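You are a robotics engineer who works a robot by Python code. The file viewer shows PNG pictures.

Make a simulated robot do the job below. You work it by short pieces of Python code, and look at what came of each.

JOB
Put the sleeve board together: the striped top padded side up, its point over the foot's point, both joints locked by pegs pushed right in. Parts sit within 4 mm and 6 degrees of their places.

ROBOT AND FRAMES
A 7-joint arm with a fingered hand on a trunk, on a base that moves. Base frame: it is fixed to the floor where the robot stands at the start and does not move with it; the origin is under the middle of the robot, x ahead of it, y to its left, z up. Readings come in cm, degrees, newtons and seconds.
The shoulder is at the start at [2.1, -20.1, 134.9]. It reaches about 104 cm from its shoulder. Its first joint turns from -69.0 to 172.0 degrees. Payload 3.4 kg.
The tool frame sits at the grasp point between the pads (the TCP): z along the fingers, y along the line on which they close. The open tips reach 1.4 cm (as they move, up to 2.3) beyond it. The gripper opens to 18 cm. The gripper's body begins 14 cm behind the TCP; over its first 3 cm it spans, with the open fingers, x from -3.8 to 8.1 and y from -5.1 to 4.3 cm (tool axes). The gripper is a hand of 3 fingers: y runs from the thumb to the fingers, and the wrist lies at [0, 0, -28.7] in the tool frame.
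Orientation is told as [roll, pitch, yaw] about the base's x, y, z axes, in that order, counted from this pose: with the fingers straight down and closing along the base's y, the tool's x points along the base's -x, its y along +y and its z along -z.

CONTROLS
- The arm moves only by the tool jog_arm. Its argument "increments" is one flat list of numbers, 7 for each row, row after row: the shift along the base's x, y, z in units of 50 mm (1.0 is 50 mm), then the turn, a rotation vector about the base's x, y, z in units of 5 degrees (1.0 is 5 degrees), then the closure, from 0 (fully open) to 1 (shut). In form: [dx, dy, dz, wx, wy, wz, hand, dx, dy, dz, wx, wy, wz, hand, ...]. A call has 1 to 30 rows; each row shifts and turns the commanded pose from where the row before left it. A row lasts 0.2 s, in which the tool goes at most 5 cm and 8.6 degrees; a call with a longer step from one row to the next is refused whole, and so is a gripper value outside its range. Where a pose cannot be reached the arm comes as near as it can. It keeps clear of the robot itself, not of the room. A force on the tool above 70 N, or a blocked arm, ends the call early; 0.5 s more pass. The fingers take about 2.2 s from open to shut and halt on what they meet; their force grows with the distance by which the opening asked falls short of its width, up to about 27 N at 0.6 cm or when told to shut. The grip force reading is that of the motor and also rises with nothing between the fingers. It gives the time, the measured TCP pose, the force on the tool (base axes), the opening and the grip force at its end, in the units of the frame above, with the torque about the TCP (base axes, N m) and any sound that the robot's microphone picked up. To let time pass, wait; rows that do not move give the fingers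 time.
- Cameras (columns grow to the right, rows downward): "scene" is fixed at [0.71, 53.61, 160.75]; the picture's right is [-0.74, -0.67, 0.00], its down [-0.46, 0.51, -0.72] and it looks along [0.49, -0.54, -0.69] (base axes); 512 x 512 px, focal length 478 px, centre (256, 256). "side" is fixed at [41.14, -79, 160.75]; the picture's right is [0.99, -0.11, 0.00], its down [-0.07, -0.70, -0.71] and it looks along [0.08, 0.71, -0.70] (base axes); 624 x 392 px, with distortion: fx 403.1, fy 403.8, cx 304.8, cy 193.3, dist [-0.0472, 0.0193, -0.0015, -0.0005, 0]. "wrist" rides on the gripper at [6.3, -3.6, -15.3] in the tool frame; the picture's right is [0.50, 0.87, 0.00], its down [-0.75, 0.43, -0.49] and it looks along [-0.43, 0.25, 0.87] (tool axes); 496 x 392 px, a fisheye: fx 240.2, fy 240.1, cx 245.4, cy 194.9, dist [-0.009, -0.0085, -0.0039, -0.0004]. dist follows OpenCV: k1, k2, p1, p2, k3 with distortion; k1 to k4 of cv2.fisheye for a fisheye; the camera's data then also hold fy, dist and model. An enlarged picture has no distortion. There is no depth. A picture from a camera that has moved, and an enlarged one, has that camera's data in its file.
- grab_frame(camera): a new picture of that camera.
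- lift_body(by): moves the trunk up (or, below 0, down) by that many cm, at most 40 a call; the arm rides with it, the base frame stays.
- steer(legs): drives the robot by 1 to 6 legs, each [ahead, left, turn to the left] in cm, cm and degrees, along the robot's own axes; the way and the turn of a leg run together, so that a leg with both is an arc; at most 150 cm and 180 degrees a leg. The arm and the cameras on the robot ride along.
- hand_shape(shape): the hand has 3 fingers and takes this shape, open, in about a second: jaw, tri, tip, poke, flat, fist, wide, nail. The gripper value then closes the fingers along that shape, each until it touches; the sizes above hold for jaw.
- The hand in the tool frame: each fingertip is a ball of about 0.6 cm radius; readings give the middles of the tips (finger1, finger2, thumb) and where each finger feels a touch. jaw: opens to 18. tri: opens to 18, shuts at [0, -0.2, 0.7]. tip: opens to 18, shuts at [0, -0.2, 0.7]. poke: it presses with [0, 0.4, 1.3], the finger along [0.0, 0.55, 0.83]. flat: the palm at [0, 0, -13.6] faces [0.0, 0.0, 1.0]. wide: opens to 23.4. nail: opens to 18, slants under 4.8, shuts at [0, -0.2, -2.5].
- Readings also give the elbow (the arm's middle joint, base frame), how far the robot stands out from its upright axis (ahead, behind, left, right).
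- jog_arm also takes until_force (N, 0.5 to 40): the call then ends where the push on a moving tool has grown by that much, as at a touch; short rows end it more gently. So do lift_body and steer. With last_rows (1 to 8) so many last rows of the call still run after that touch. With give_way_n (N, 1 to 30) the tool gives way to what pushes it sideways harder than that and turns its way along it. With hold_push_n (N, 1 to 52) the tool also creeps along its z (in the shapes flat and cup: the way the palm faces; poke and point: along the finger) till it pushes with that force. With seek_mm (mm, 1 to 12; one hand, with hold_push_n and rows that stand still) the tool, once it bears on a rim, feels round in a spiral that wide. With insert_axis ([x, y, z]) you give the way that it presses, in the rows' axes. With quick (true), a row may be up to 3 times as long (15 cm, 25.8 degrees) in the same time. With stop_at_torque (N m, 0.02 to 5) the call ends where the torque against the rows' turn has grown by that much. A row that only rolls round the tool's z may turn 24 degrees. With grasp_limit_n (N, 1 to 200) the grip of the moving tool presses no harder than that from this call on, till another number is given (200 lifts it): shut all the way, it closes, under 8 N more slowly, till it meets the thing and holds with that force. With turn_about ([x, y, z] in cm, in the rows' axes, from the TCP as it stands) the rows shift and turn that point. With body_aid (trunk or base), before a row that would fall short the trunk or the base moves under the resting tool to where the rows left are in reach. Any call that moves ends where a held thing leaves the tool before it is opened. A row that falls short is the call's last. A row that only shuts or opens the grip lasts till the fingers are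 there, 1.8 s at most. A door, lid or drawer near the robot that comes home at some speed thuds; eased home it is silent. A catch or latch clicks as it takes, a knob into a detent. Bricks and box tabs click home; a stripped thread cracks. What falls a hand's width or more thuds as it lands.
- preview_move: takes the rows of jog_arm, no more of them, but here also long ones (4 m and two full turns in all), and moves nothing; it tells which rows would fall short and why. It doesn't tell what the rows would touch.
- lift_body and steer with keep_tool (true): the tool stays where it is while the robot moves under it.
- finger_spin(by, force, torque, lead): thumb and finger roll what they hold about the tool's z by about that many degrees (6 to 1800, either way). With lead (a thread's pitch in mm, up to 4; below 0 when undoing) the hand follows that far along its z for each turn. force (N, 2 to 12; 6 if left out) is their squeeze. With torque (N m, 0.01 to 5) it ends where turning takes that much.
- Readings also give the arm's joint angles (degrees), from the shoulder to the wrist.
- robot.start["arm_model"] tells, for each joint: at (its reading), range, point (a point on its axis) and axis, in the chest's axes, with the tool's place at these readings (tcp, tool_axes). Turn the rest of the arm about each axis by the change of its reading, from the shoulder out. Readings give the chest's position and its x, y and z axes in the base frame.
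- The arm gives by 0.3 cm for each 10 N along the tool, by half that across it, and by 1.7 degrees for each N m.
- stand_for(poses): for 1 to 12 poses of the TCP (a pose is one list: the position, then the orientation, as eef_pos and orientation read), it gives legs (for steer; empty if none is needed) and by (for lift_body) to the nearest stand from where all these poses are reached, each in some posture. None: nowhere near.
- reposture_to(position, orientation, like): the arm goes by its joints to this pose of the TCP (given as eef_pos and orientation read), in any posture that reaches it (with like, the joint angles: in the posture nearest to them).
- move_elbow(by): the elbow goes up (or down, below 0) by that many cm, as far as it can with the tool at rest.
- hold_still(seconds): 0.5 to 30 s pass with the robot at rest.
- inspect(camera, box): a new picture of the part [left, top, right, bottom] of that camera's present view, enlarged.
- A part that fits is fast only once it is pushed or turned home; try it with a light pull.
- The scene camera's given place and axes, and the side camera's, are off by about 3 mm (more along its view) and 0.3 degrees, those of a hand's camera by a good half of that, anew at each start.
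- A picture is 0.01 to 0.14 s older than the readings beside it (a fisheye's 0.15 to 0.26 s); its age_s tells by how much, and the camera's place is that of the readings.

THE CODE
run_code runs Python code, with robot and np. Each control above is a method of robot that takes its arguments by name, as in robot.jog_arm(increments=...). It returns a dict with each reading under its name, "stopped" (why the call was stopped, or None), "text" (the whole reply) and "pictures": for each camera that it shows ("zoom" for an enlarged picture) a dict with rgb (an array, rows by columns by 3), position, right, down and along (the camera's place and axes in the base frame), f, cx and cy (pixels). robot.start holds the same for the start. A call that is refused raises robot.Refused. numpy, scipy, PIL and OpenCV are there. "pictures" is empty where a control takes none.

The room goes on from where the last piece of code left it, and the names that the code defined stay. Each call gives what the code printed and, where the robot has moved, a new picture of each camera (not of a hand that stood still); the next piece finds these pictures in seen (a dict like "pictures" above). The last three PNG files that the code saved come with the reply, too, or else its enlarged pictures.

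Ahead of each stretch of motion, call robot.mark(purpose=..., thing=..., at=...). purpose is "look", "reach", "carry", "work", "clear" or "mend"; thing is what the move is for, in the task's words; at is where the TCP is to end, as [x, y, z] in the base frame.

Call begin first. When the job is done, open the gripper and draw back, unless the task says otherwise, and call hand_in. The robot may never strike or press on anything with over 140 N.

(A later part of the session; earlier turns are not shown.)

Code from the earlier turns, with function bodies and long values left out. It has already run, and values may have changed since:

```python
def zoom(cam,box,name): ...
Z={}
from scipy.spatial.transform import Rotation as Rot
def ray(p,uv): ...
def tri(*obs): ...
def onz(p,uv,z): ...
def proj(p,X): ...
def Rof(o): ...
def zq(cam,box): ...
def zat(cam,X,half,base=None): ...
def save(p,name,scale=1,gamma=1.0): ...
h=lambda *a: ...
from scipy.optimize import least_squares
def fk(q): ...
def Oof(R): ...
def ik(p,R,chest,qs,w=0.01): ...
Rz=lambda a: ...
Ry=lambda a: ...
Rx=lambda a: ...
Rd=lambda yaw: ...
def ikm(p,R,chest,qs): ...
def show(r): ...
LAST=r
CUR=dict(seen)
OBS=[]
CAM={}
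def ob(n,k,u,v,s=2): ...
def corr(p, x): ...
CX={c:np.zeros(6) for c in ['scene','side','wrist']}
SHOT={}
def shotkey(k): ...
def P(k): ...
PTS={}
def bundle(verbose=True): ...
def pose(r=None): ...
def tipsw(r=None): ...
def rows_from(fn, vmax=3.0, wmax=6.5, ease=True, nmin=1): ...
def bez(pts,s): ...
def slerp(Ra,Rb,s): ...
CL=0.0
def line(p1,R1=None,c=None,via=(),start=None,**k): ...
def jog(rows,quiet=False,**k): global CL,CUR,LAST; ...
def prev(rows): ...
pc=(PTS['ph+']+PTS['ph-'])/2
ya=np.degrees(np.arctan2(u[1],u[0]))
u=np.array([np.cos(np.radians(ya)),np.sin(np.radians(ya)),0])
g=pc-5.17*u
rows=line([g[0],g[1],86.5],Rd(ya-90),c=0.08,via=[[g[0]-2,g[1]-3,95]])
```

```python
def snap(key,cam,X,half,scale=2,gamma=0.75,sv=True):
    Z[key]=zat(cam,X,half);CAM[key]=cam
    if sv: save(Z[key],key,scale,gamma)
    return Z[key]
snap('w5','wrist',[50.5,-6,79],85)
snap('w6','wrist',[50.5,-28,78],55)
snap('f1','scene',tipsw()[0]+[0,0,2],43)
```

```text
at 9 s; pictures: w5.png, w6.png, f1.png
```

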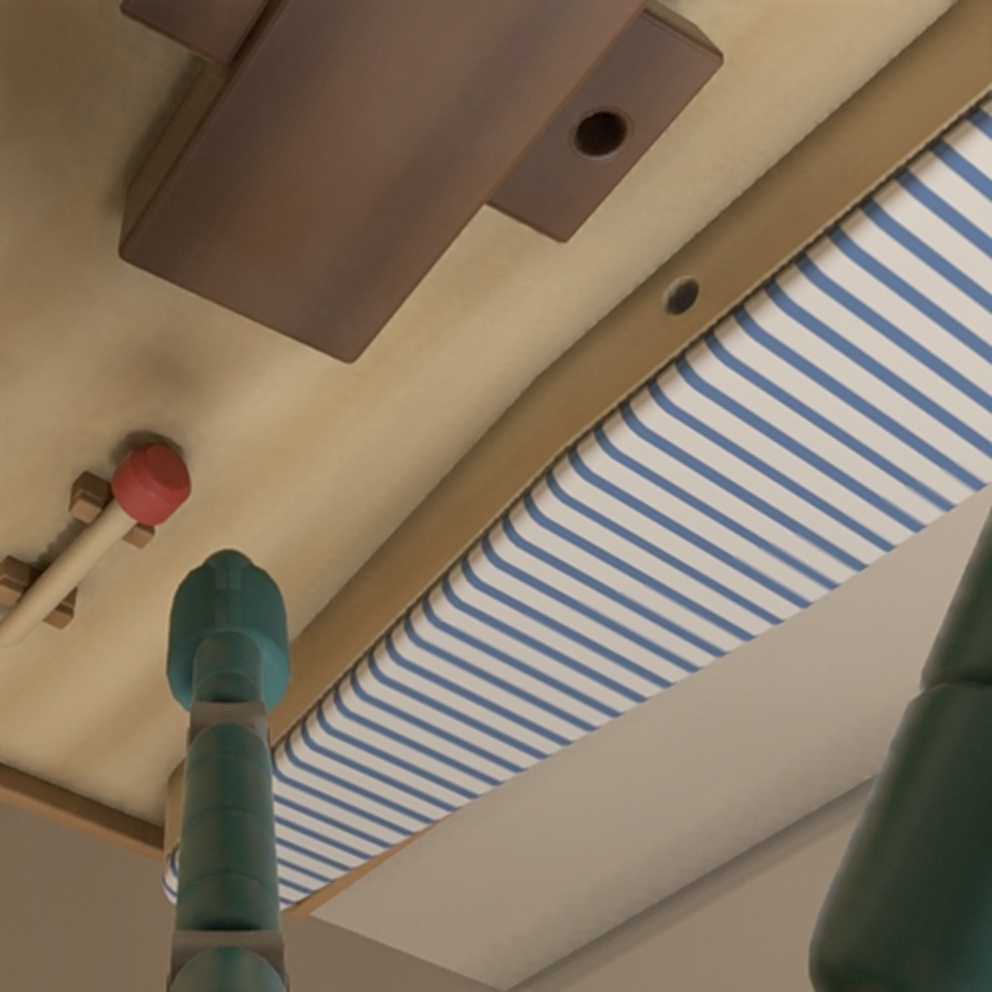

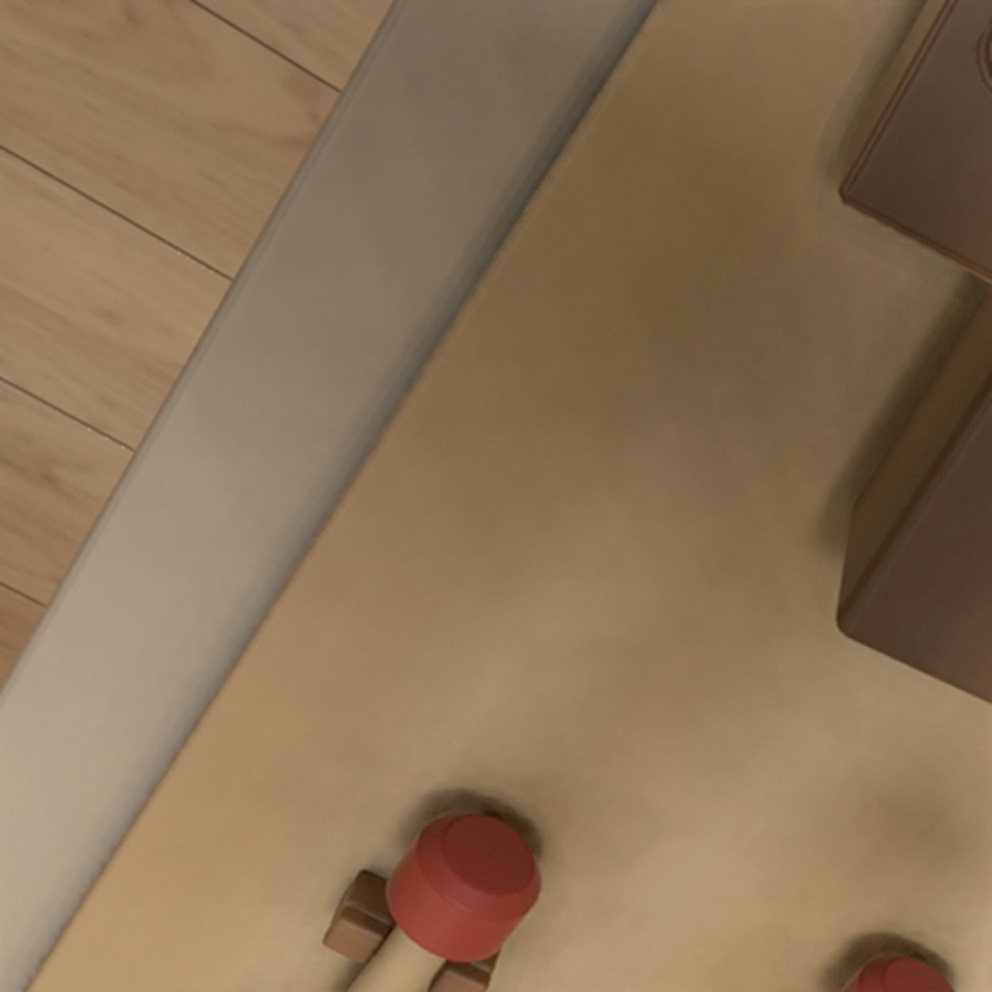

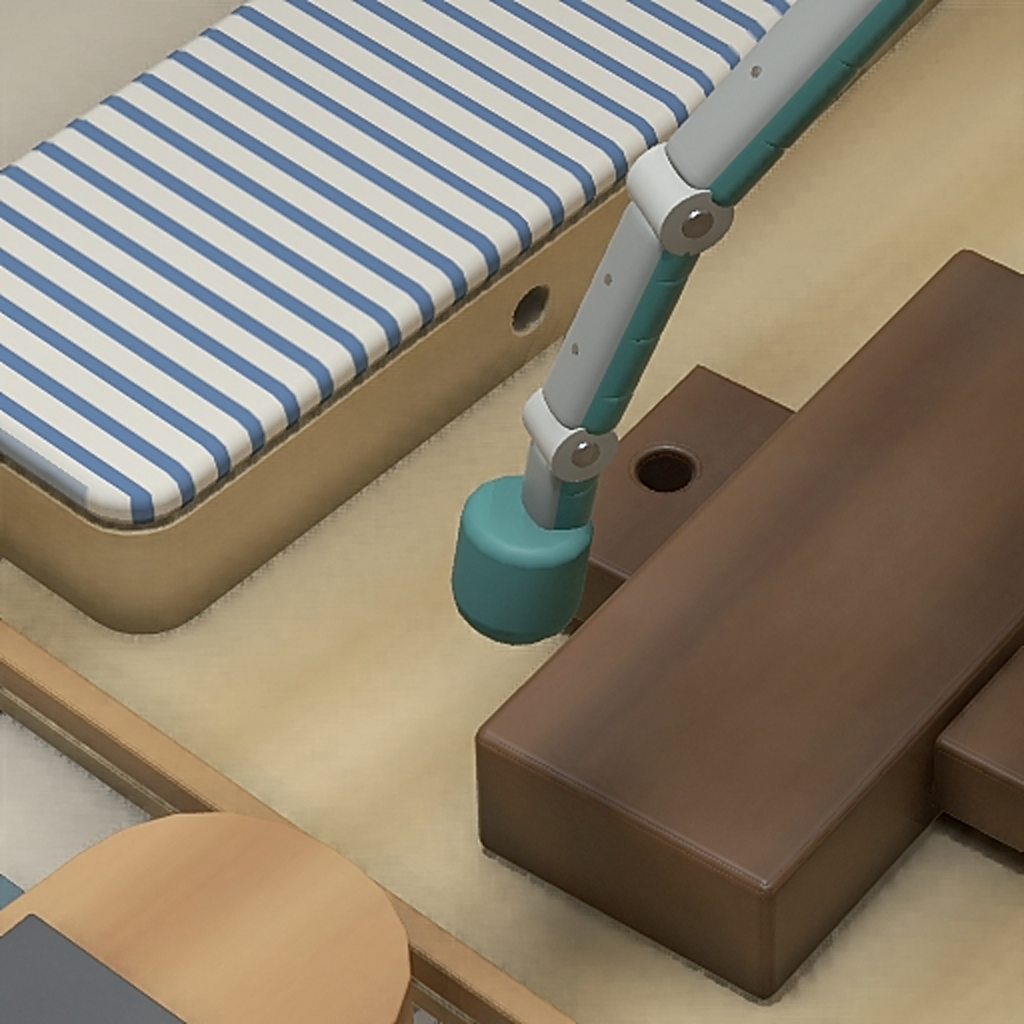

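```python
def snap(key,cam,X,half,scale=2,gamma=0.75,sv=True):
    CUR[cam]=robot.grab_frame(camera=cam)['pictures'][cam]
    Z[key]=zat(cam,X,half);CAM[key]=cam
    if sv: save(Z[key],key,scale,gamma)
    return Z[key]
ob('ph+','w5',601,132);ob('th','w5',681,296);ob('th','f1',531,309);ob('ph+','f1',665,469)
snap('w7','wrist',[50.5,-5,79],88)
snap('w8','wrist',[50.5,-28,78],55)
snap('f2','side',tipsw()[2]+[0,0,2],52)
```

```text
at 9 s; pictures: w7.png, w8.png, f2.png
```

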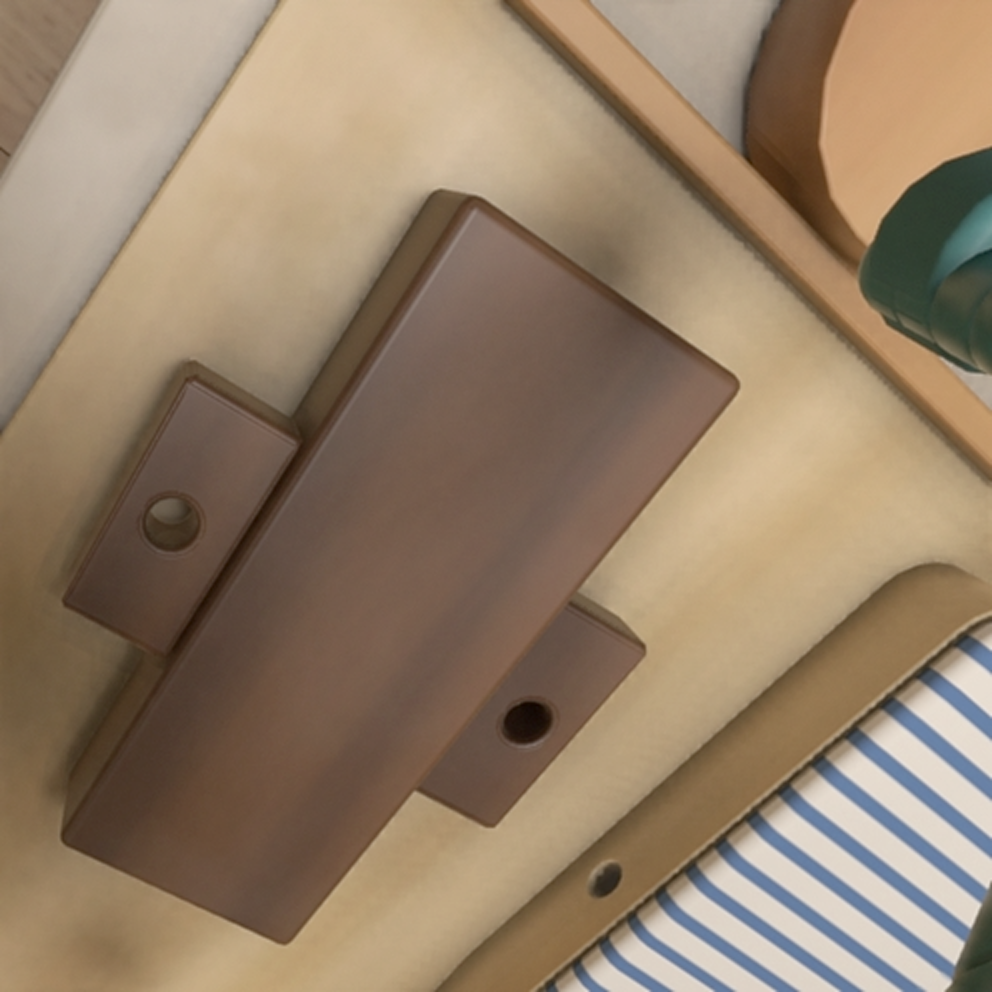

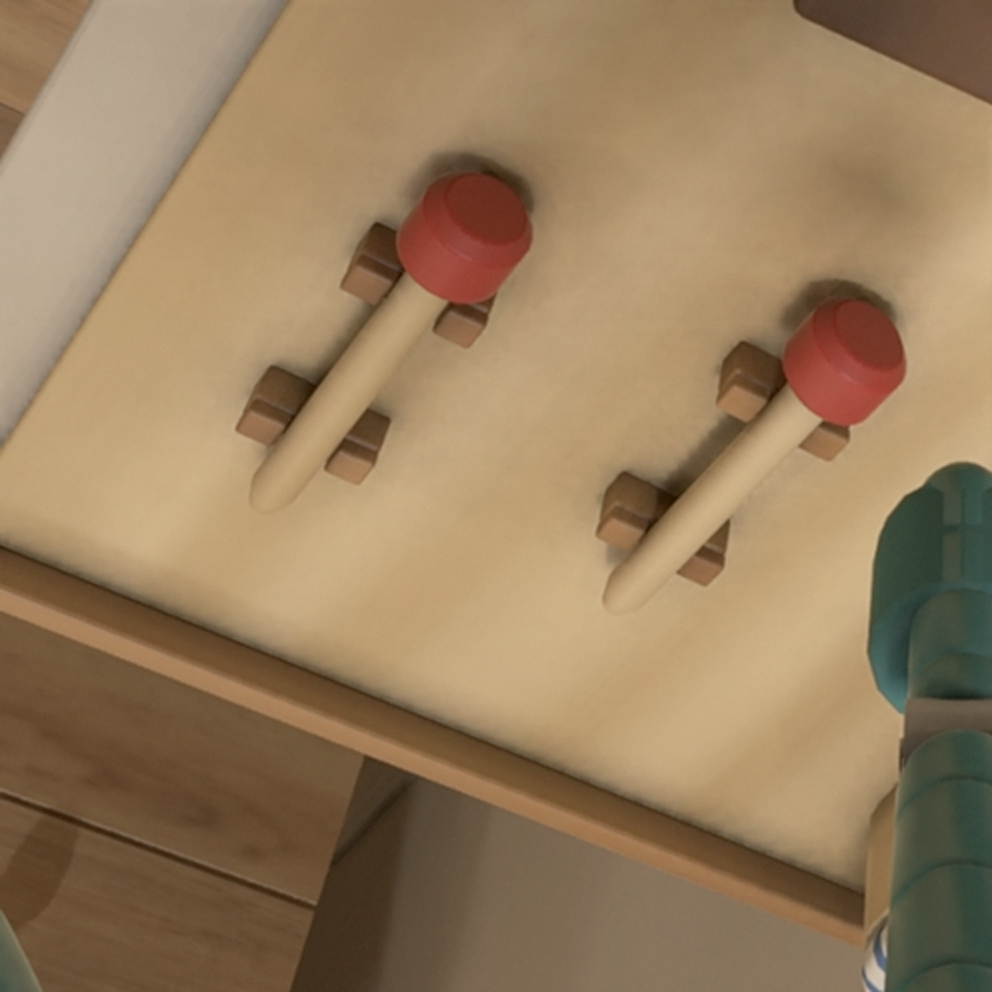

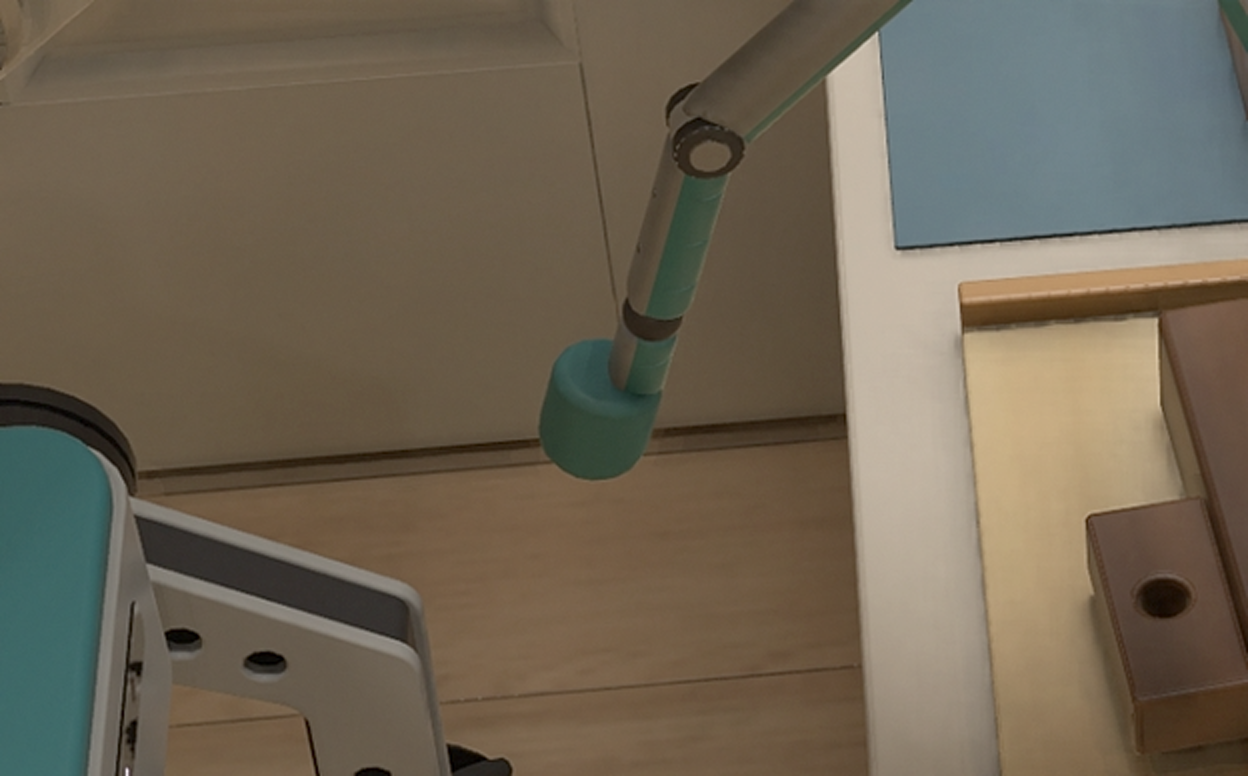

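```python
ob('ph-','w7',172,521);ob('ph+','w7',527,721);ob('th','w7',605,878)
for n,uv in [('cAh-',(366,284)),('cAh+',(459,329)),('cAt-',(261,426)),('cAt+',(350,466)),('cBh-',(742,402)),('cBh+',(826,443)),('cBt-',(621,531)),('cBt+',(700,569))]: ob(n,'w8',*uv)
bundle()
zt=(PTS['ph+'][2]+PTS['ph-'][2])/2
pc=(PTS['ph+']+PTS['ph-'])/2;u=PTS['ph+']-PTS['ph-'];ya=np.degrees(np.arctan2(u[1],u[0]))
print(pc,ya)
loc=lambda X:(Rz(ya).T@(X-pc))
for uv in [(189,376),(63,603),(646,648),(492,829),(301,442),(166,657)]: print('ten',loc(onz(P('w7'),h(*uv),zt)))
for a,b,c in [((473,196),(430,160),(754,497)),((741,382),(706,118),(465,343))]: 
    X,e=tri((P('w7'),h(*a)),(P('a2'),h(*b)),(P('a1'),h(*c)));print('body',loc(X),e)
for a,b in [((60,838),(580,702)),((288,946),(887,645))]:
    X,e=tri((P('w7'),h(*a)),(P('a2'),h(*b)));print('body',loc(X),e)
print('rim',tri((P('a1'),h(831,820)),(P('a2'),h(229,148))),tri((P('a1'),h(831,847)),(P('a2'),h(231,175))))
print('tenon low corner',loc(tri((P('a2'),h(405,600)),(P('w3'),h(447,188)))[0]),loc(tri((P('a2'),h(938,511)),(P('w3'),h(229,545)))[0]))
print('body low corner',loc(tri((P('a2'),h(882,735)),(P('w3'),h(78,390)))[0]),loc(tri((P('a1'),h(754,608)),(P('w7'),h(437,187)))[0]))
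```

```text
rms 0.3321859166005994
{'scene': array([-0.  ,  0.16, -0.02,  0.03, -0.28, -0.1 ]), 'side': array([ 0.14,  0.21, -0.17, -0.08,  0.05, -0.14]), 'wrist': array([-0.01,  0.07, -0.12,  0.02,  0.02,  0.17])}
[array([-0.02,  0.01, -0.02, -0.03, -0.05, -0.01]), array([ 0.02,  0.01, -0.  , -0.03,  0.04,  0.04]), array([-0.  , -0.01,  0.03,  0.07,  0.01, -0.01])]
cAh+ [ 47.7  -27.15  77.84] [0.06 0.06 0.21]
cAh- [ 45.69 -27.14  77.84] [0.06 0.06 0.2 ]
cAt+ [ 47.74 -31.91  77.84] [0.06 0.06 0.21]
cAt- [ 45.74 -31.93  77.83] [0.06 0.06 0.21]
cBh+ [ 55.2  -25.54  77.83] [0.06 0.06 0.21]
cBh- [ 53.2  -25.56  77.82] [0.06 0.06 0.21]
cBt+ [ 55.24 -30.35  77.84] [0.06 0.06 0.21]
cBt- [ 53.24 -30.35  77.82] [0.06 0.06 0.21]
m+y+x [53.7  37.8  78.85] [0.13 0.16 0.27]
m+y-x [51.65 37.76 78.82] [0.12 0.16 0.27]
m-y+x [53.81 31.67 78.95] [0.12 0.14 0.26]
m-y-x [51.74 31.64 78.92] [0.11 0.14 0.26]
mat1 [66.36  8.29 75.8 ] [0.1  0.11 0.25]
mat2 [39.46 50.96 75.92] [0.15 0.66 0.46]
ph+ [55.49 -6.37 79.21] [0.06 0.07 0.22]
ph- [45.53 -7.51 79.23] [0.06 0.07 0.21]
th [61.59 -8.84 78.07] [0.07 0.07 0.22]
[50.51 -6.94 79.22] 6.526940285907089
ten [-6.27  2.89  0.  ]
ten [-6.23 -2.9   0.  ]
ten [6.18 2.93 0.  ]
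ten [ 6.26 -2.94  0.  ]
ten [-3.51  2.91  0.  ]
ten [-3.49 -2.9   0.  ]
body [-3.38  8.41  0.63] [0.02 0.01 0.01]
body [3.42 8.43 0.56] [0.02 0.04 0.04]
body [-3.43 -8.41  0.55] [0.01 0.01]
body [ 3.45 -8.41  0.66] [0.01 0.01]
rim (array([41.4 ,  4.3 , 77.48]), array([0.01, 0.01])) (array([41.42,  4.24, 76.6 ]), array([0., 0.]))
tenon low corner [-6.31 -3.1  -1.62] [ 6.28 -2.89 -1.96]
body low corner [ 3.47 -8.41 -2.6 ] [-3.42  8.45 -2.49]
at 9 s; pictures: none, as the robot has not moved
```

```python
u=np.array([np.cos(np.radians(ya)),np.sin(np.radians(ya)),0])
g=pc+(0.3-5.21)*u;g[2]=78.8
r=jog(line(g,Rd(ya-90),vmax=2.0));print(tipsw())
r=jog([[0,0,0,0,0,0,1.0]]*3,grasp_limit_n=12);print(tipsw())
```

```text
clock: 11.1
eef_pos: [45.65, -7.58, 79.22]
orientation: [1.3, -2.0, -83.9]
ft_force: [-1.1, -0.3, 9.5]
torque: [-0.96, -0.68, -0.17]
finger_gap: 21.82
finger_force: 0.0
shape: wide
fingertips: [[9.86, 5.77, -0.41], [-10.59, 5.83, -0.78], [-0.05, -11.32, -0.41]]
touch: [-, [-10.64, 6.01, -0.45], -]
joint angles: [34.7, 62.1, -47.8, 115.7, 61.6, -90.5, 37.8]
elbow: [12.55, -24.11, 109.44]
joints allow a turn about the tool's z of: [150.0, -210.0]
[[ 50.33   2.85  79.42]
 [ 52.55 -17.45  80.5 ]
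 [ 34.39  -8.83  79.37]]
clock: 17.2
eef_pos: [45.53, -7.45, 79.06]
orientation: [1.2, -1.9, -83.6]
ft_force: [-3.8, 2.2, 8.2]
mean force: [-1.7, 0.73, 8.95]
torque: [-0.92, -0.68, -0.09]
finger_gap: 8.42
finger_force: 11.5
shape: wide
fingertips: [[2.8, 1.28, 0.71], [-10.62, 6.06, -0.87], [0.09, -1.84, 0.68]]
touch: [[2.38, 1.37, 0.72], [-10.87, 6.01, -0.52], [0.0, -1.38, 0.61]]
joint angles: [34.6, 62.1, -47.9, 115.8, 61.7, -90.5, 37.8]
elbow: [12.55, -24.11, 109.44]
joints allow a turn about the tool's z of: [150.0, -210.0]
[[ 46.51  -4.55  78.28]
 [ 52.71 -17.29  80.41]
 [ 43.71  -7.59  78.34]]
at 17 s; pictures: scene, wrist, side
```

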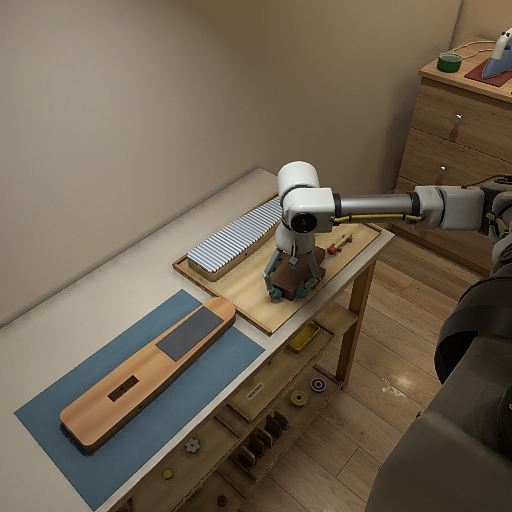

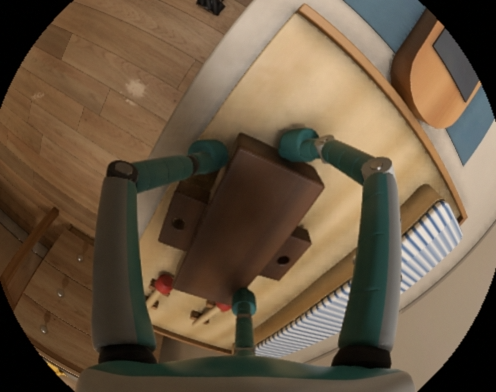

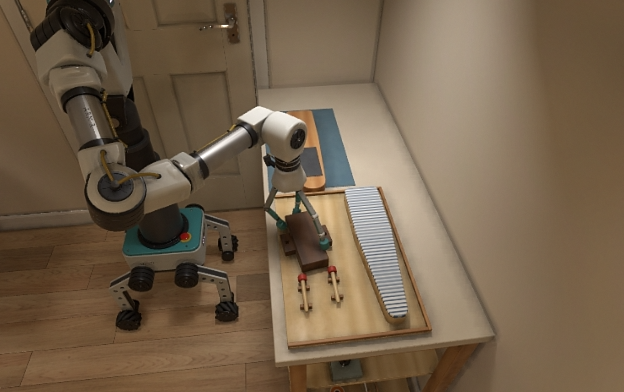

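```python
snap('g1','side',[50,-17,78.5],60)
snap('g2','scene',[50,-15,78.5],55)
snap('g3','wrist',[50,-15,78.5],110)
```

```text
at 17 s; pictures: g1.png, g2.png, g3.png
```

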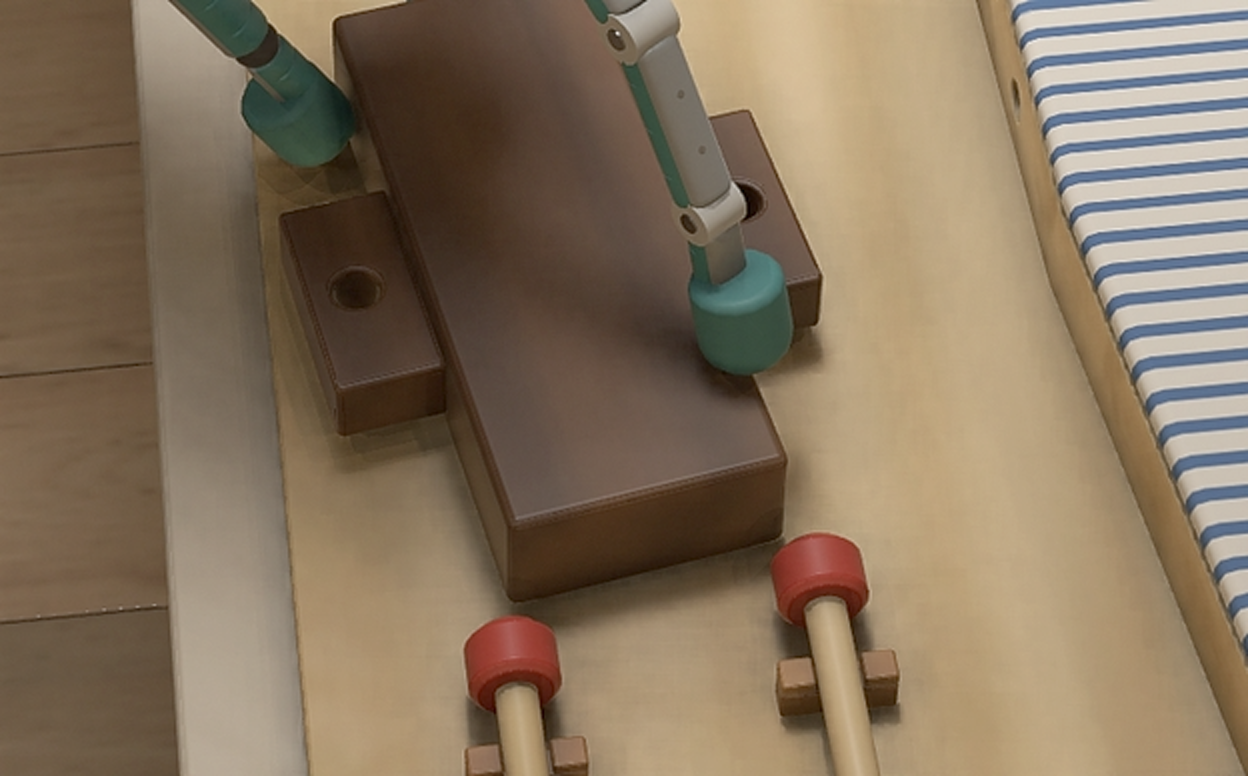

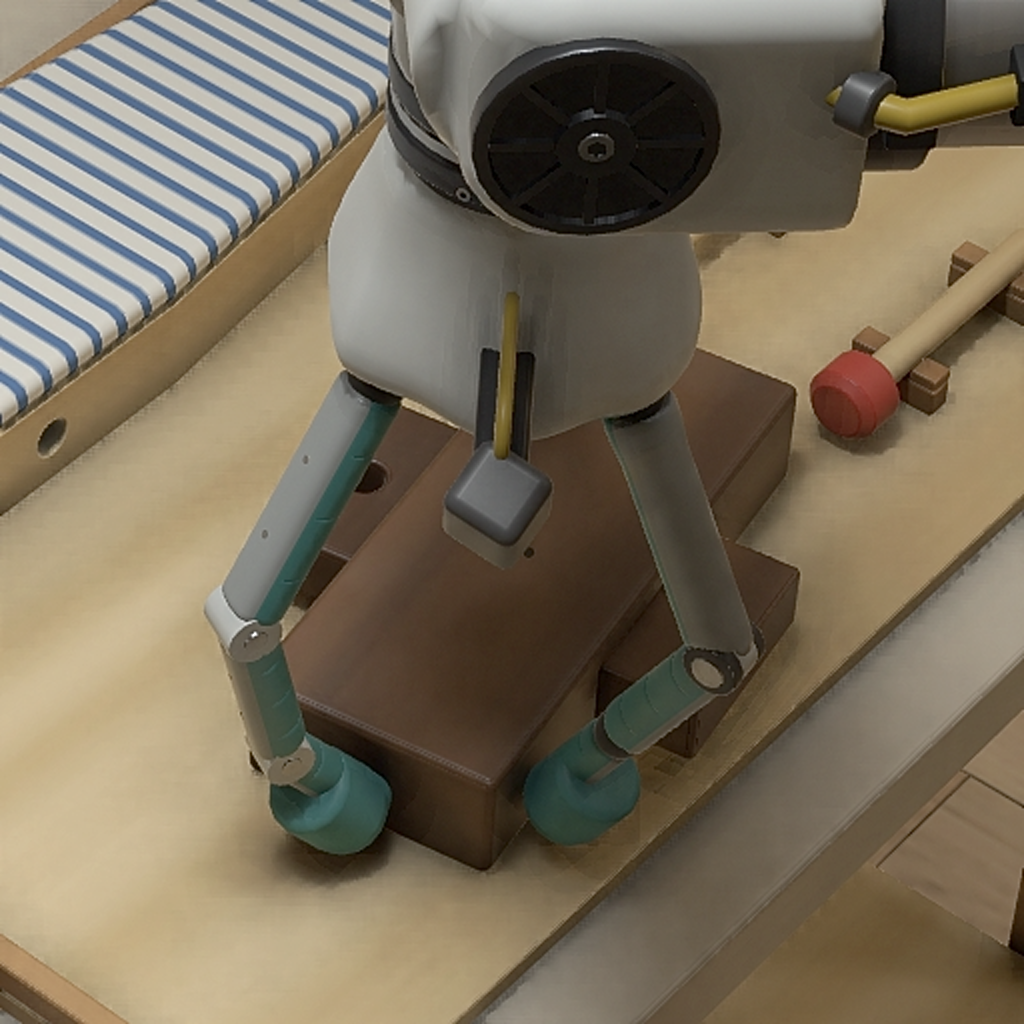

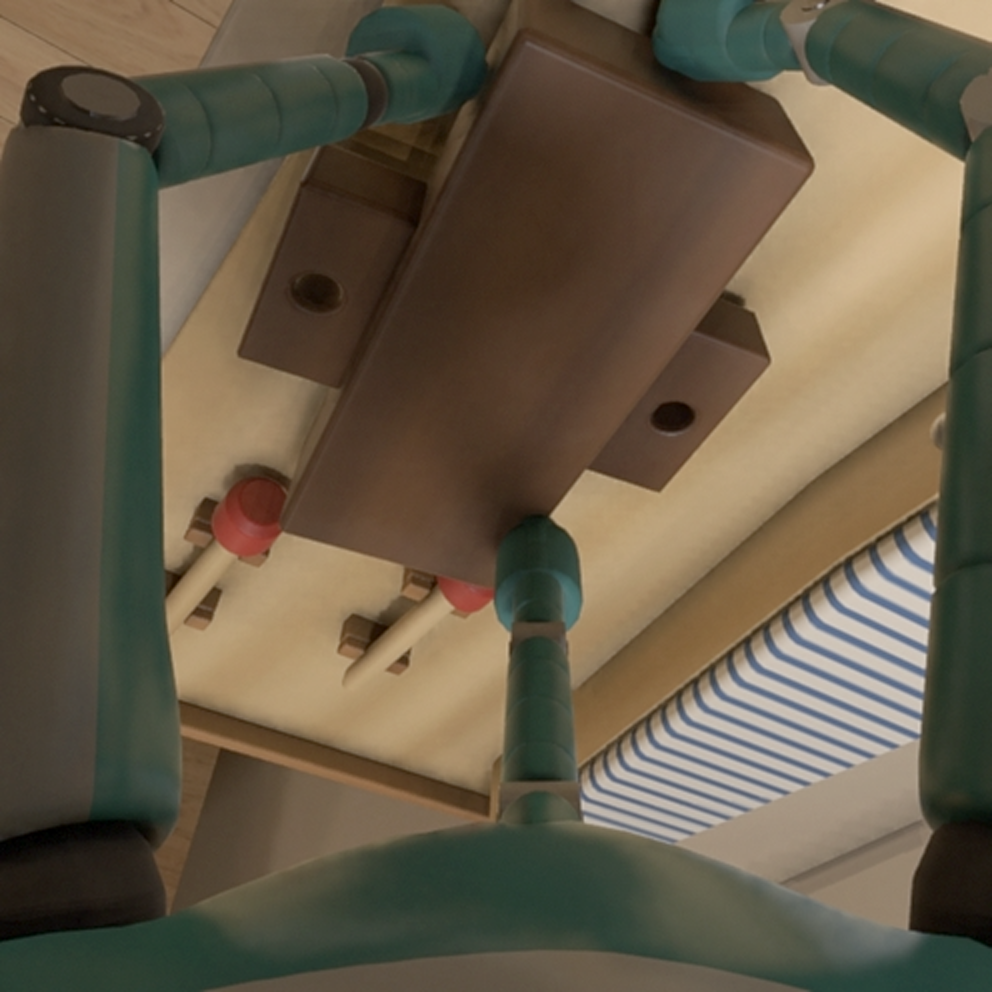

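```python
print(LAST['text'])
zt=79.22
a=onz(P('g3'),h(316,292),zt);b=onz(P('g3'),h(673,416),zt);print(a,b,onz(P('g1'),h(355,288),zt),tri((P('g3'),h(316,292)),(P('g1'),h(355,288))))
pc=(a+b)/2;ya=np.degrees(np.arctan2(*(b-a)[1::-1]));print(pc,ya)
print('corners',onz(P('g1'),h(511,527),79.8),onz(P('g1'),h(787,459),79.8))
print('tips in g1',proj(P('g1'),tipsw())*2,'g2',proj(P('g2'),tipsw())*2)
# peg geometry from the start pictures
for n,a,b in [('A',(634,694),(490,210)),('B',(292,572),(867,335))]:
    print(n,'head face',tri((P('a4'),h(*((620,690) if n=='A' else (297,570)))),(P('w8'),h(*b))))
print('A tip',tri((P('b5'),h(432,701)),(P('w4'),h(244,120))),'B tip',tri((P('b5'),h(801,593)),(P('w4'),h(181,502))))
```

```text
clock: 17.2
eef_pos: [45.53, -7.45, 79.06]
orientation: [1.2, -1.9, -83.6]
ft_force: [-3.8, 2.2, 8.2]
mean force: [-1.7, 0.73, 8.95]
torque: [-0.92, -0.68, -0.09]
finger_gap: 8.42
finger_force: 11.5
shape: wide
fingertips: [[2.8, 1.28, 0.71], [-10.62, 6.06, -0.87], [0.09, -1.84, 0.68]]
touch: [[2.38, 1.37, 0.72], [-10.87, 6.01, -0.52], [0.0, -1.38, 0.61]]
joint angles: [34.6, 62.1, -47.9, 115.8, 61.7, -90.5, 37.8]
elbow: [12.55, -24.11, 109.44]
joints allow a turn about the tool's z of: [150.0, -210.0]
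trunk travel left (down, up): [-35.4, 18.8]
robot x, y, heading: [-3.11, 28.67, -0.2]
stands out: [56.7, 26.3, 25.4, 61.8]
chest position: [-1.89, 28.44, 124.85]
chest axes: [[0.9994, 0.0001, -0.034], [0.0001, 1.0, 0.0039], [0.034, -0.0039, 0.9994]]
[ 43.66 -14.4   79.22] [ 53.54 -12.53  79.22] [ 43.76 -14.21  79.22] (array([ 43.7 , -14.31,  79.33]), array([0.06, 0.06]))
[ 48.6  -13.47  79.22] 10.7257337230868
corners [ 46.86 -22.17  79.8 ] [ 53.61 -20.91  79.8 ]
tips in g1 [[431.43  18.92]
 [729.73 326.54]
 [335.09 111.33]] g2 [[375.56 800.16]
 [510.21 365.86]
 [541.01 787.75]]
A head face (array([ 46.75, -24.32,  77.67]), array([0.04, 0.04]))
B head face (array([ 54.32, -22.83,  77.56]), array([0.03, 0.03]))
A tip (array([ 46.72, -33.72,  77.96]), array([0., 0.])) B tip (array([ 54.22, -32.14,  77.94]), array([0.01, 0.01]))
at 17 s; pictures: none, as the robot has not moved
```

```python
robot.mark(purpose='mend',thing='post, slid toward the pegs',at=[45.6,-4,79.2])
r=jog([[0,d/5,0.3/5/6,0,0,0,1.0] for d in [0.3,0.6,0.85,0.85,0.6,0.3]]);print(tipsw())
r=jog([[0,0,0,0,0,0,0.06],[0,0,0.1,0,0,0,0.06],[0,0,0.2,0,0,0,0.06],[0,0,0.2,0,0,0,0.06],[0,0,0.1,0,0,0,0.06]]);print(tipsw())
snap('g4','wrist',[49,-9,79],105)
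snap('g5','side',[49,-10,79],60)
```

```text
clock: 19.1
eef_pos: [45.75, -4.3, 79.88]
orientation: [1.8, -2.8, -84.0]
ft_force: [-1.6, -2.7, 14.0]
torque: [-1.32, -0.93, -0.21]
finger_gap: 5.93
finger_force: 12.2
shape: wide
fingertips: [[0.37, 0.61, 0.31], [-9.65, 5.25, -0.23], [0.04, -0.06, 0.37]]
touch: [-, [-9.85, 5.6, 0.32], -]
joint angles: [35.8, 58.9, -49.1, 118.2, 59.2, -93.7, 42.3]
elbow: [13.77, -23.02, 107.91]
joints allow a turn about the tool's z of: [150.0, -210.0]
[[ 46.33  -3.88  79.57]
 [ 51.97 -13.32  80.75]
 [ 45.7   -4.28  79.51]]
clock: 21.3
eef_pos: [45.53, -3.87, 82.05]
orientation: [0.0, -0.2, -83.5]
ft_force: [0.3, -0.6, -1.2]
torque: [-0.03, 0.0, -0.02]
finger_gap: 21.98
finger_force: 0.0
shape: wide
fingertips: [[10.1, 5.8, -0.66], [-10.0, 5.8, -0.55], [-0.08, -11.52, -0.58]]
joint angles: [37.7, 59.7, -46.9, 118.8, 65.0, -96.0, 41.4]
elbow: [14.13, -23.12, 109.11]
joints allow a turn about the tool's z of: [140.0, -210.0]
[[ 50.15   6.82  82.67]
 [ 52.42 -13.15  82.63]
 [ 34.09  -5.25  82.63]]
at 21 s; pictures: scene, wrist, side, g4.png, g5.png
```

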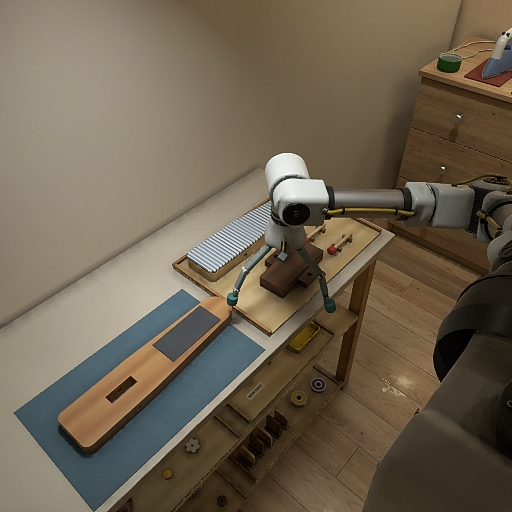

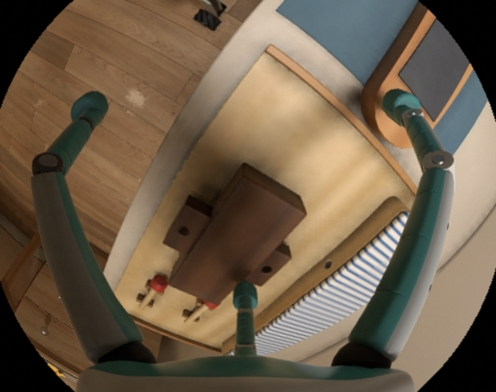

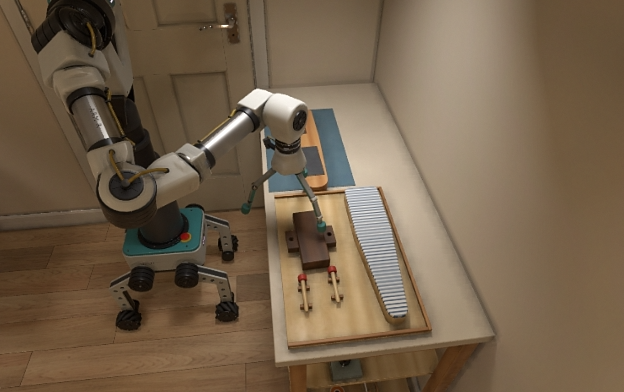

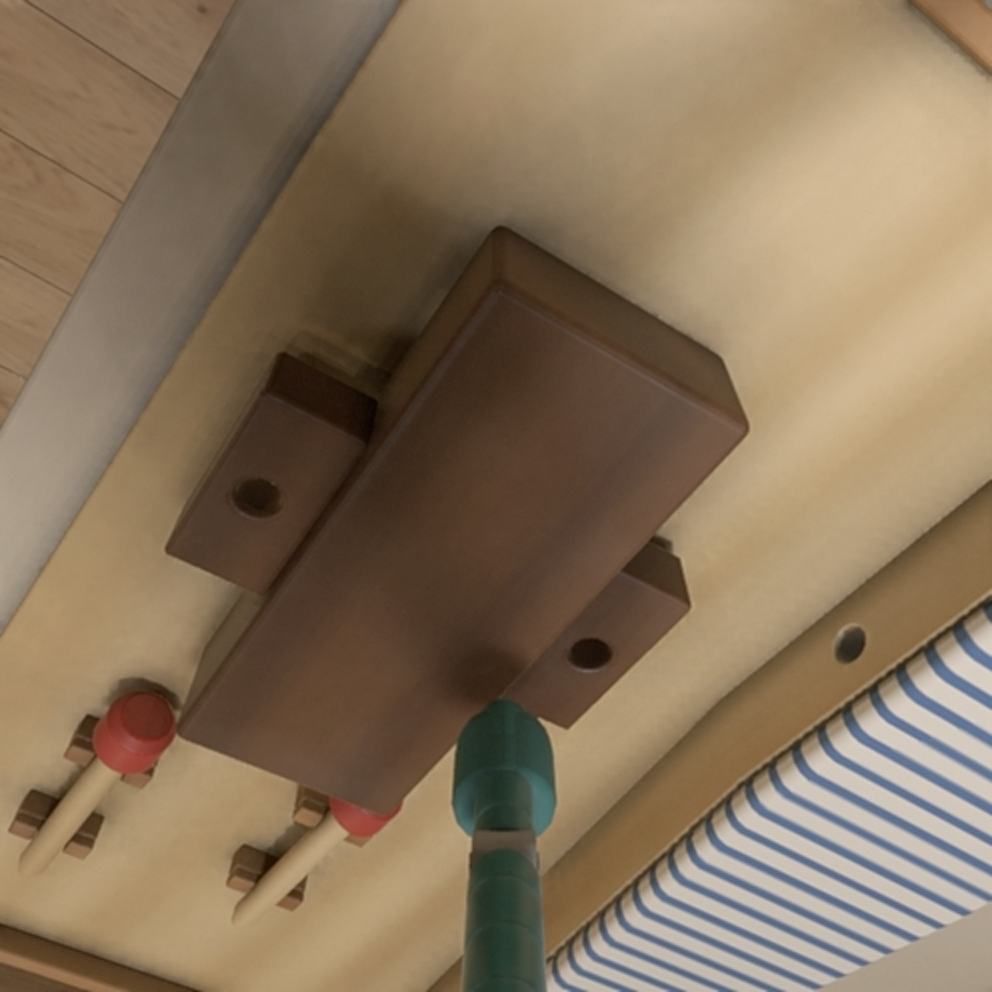

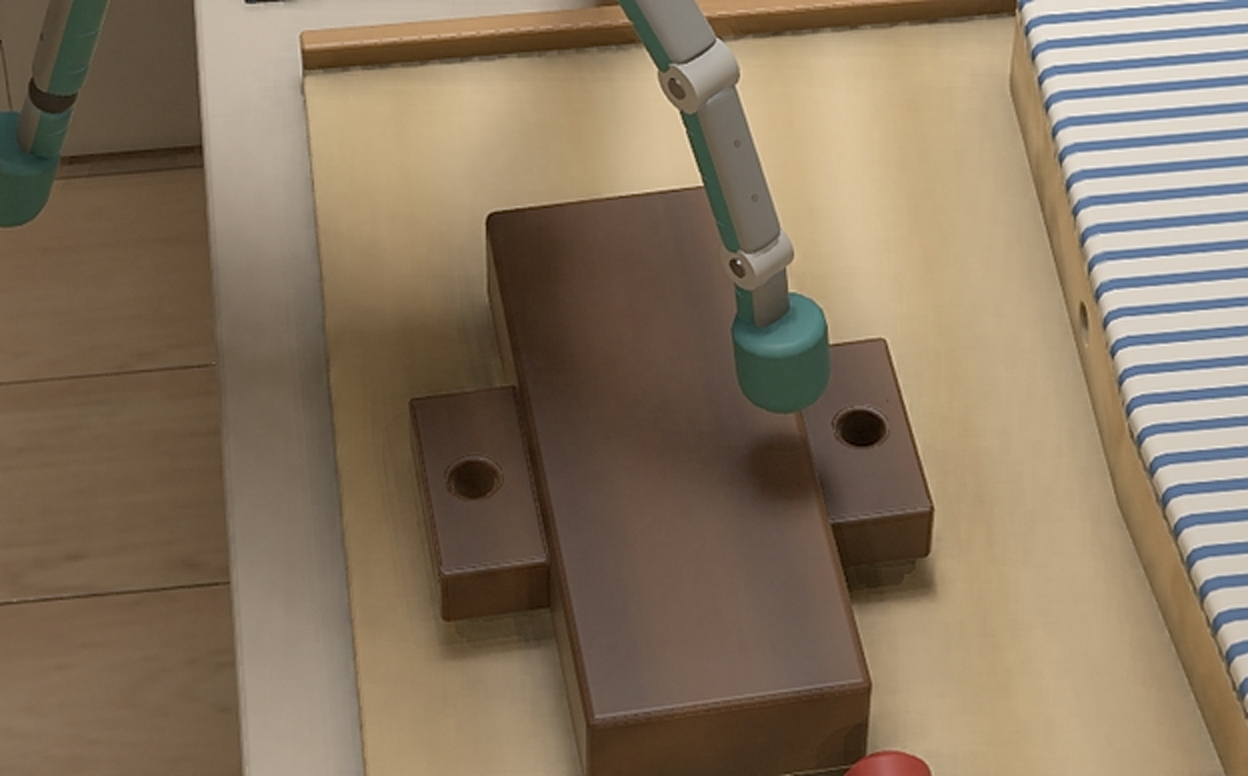

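```python
ob('q-','g4',256,497);ob('q+','g4',590,653);ob('q-','g5',474,478);ob('q+','g5',861,427);ob('th','g4',850,643);ob('th','g5',1084,323)
ob('cAt-','g4',25,826);ob('cAt+','g4',78,848);ob('cBt-','g4',240,882);ob('cBt+','g4',290,901)
bundle(False);print(CX,PTS['q-'],PTS['q+'],PTS['th'])
a,b=PTS['q-'],PTS['q+']
pc=(a+b)/2;ya=np.degrees(np.arctan2(*(b-a)[1::-1]));print(pc,ya)
u=Rz(ya)[:,0];v=Rz(ya)[:,1]
print('finger2 open',pc+0.6*u-10.05*v,'finger1',pc+0.6*u+10.05*v)
snap('g6','scene',[52,34,79],43,gamma=0.6);snap('g7','side',[52.4,34,79],52);snap('g8','side',[51,-24,78],52)
```

```text
{'scene': array([ 0.04,  0.19,  0.06,  0.06, -0.3 , -0.08]), 'side': array([ 0.12,  0.2 , -0.17, -0.06,  0.05, -0.17]), 'wrist': array([ 0.01,  0.08, -0.16, -0.02,  0.  ,  0.16])} [ 44.93 -13.41  79.35] [ 54.93 -12.76  79.34] [61.58 -8.85 78.15]
[ 49.93 -13.08  79.34] 3.7142548230881927
finger2 open [ 51.18 -23.07  79.34] finger1 [49.88 -3.01 79.34]
at 21 s; pictures: g6.png, g7.png, g8.png
```

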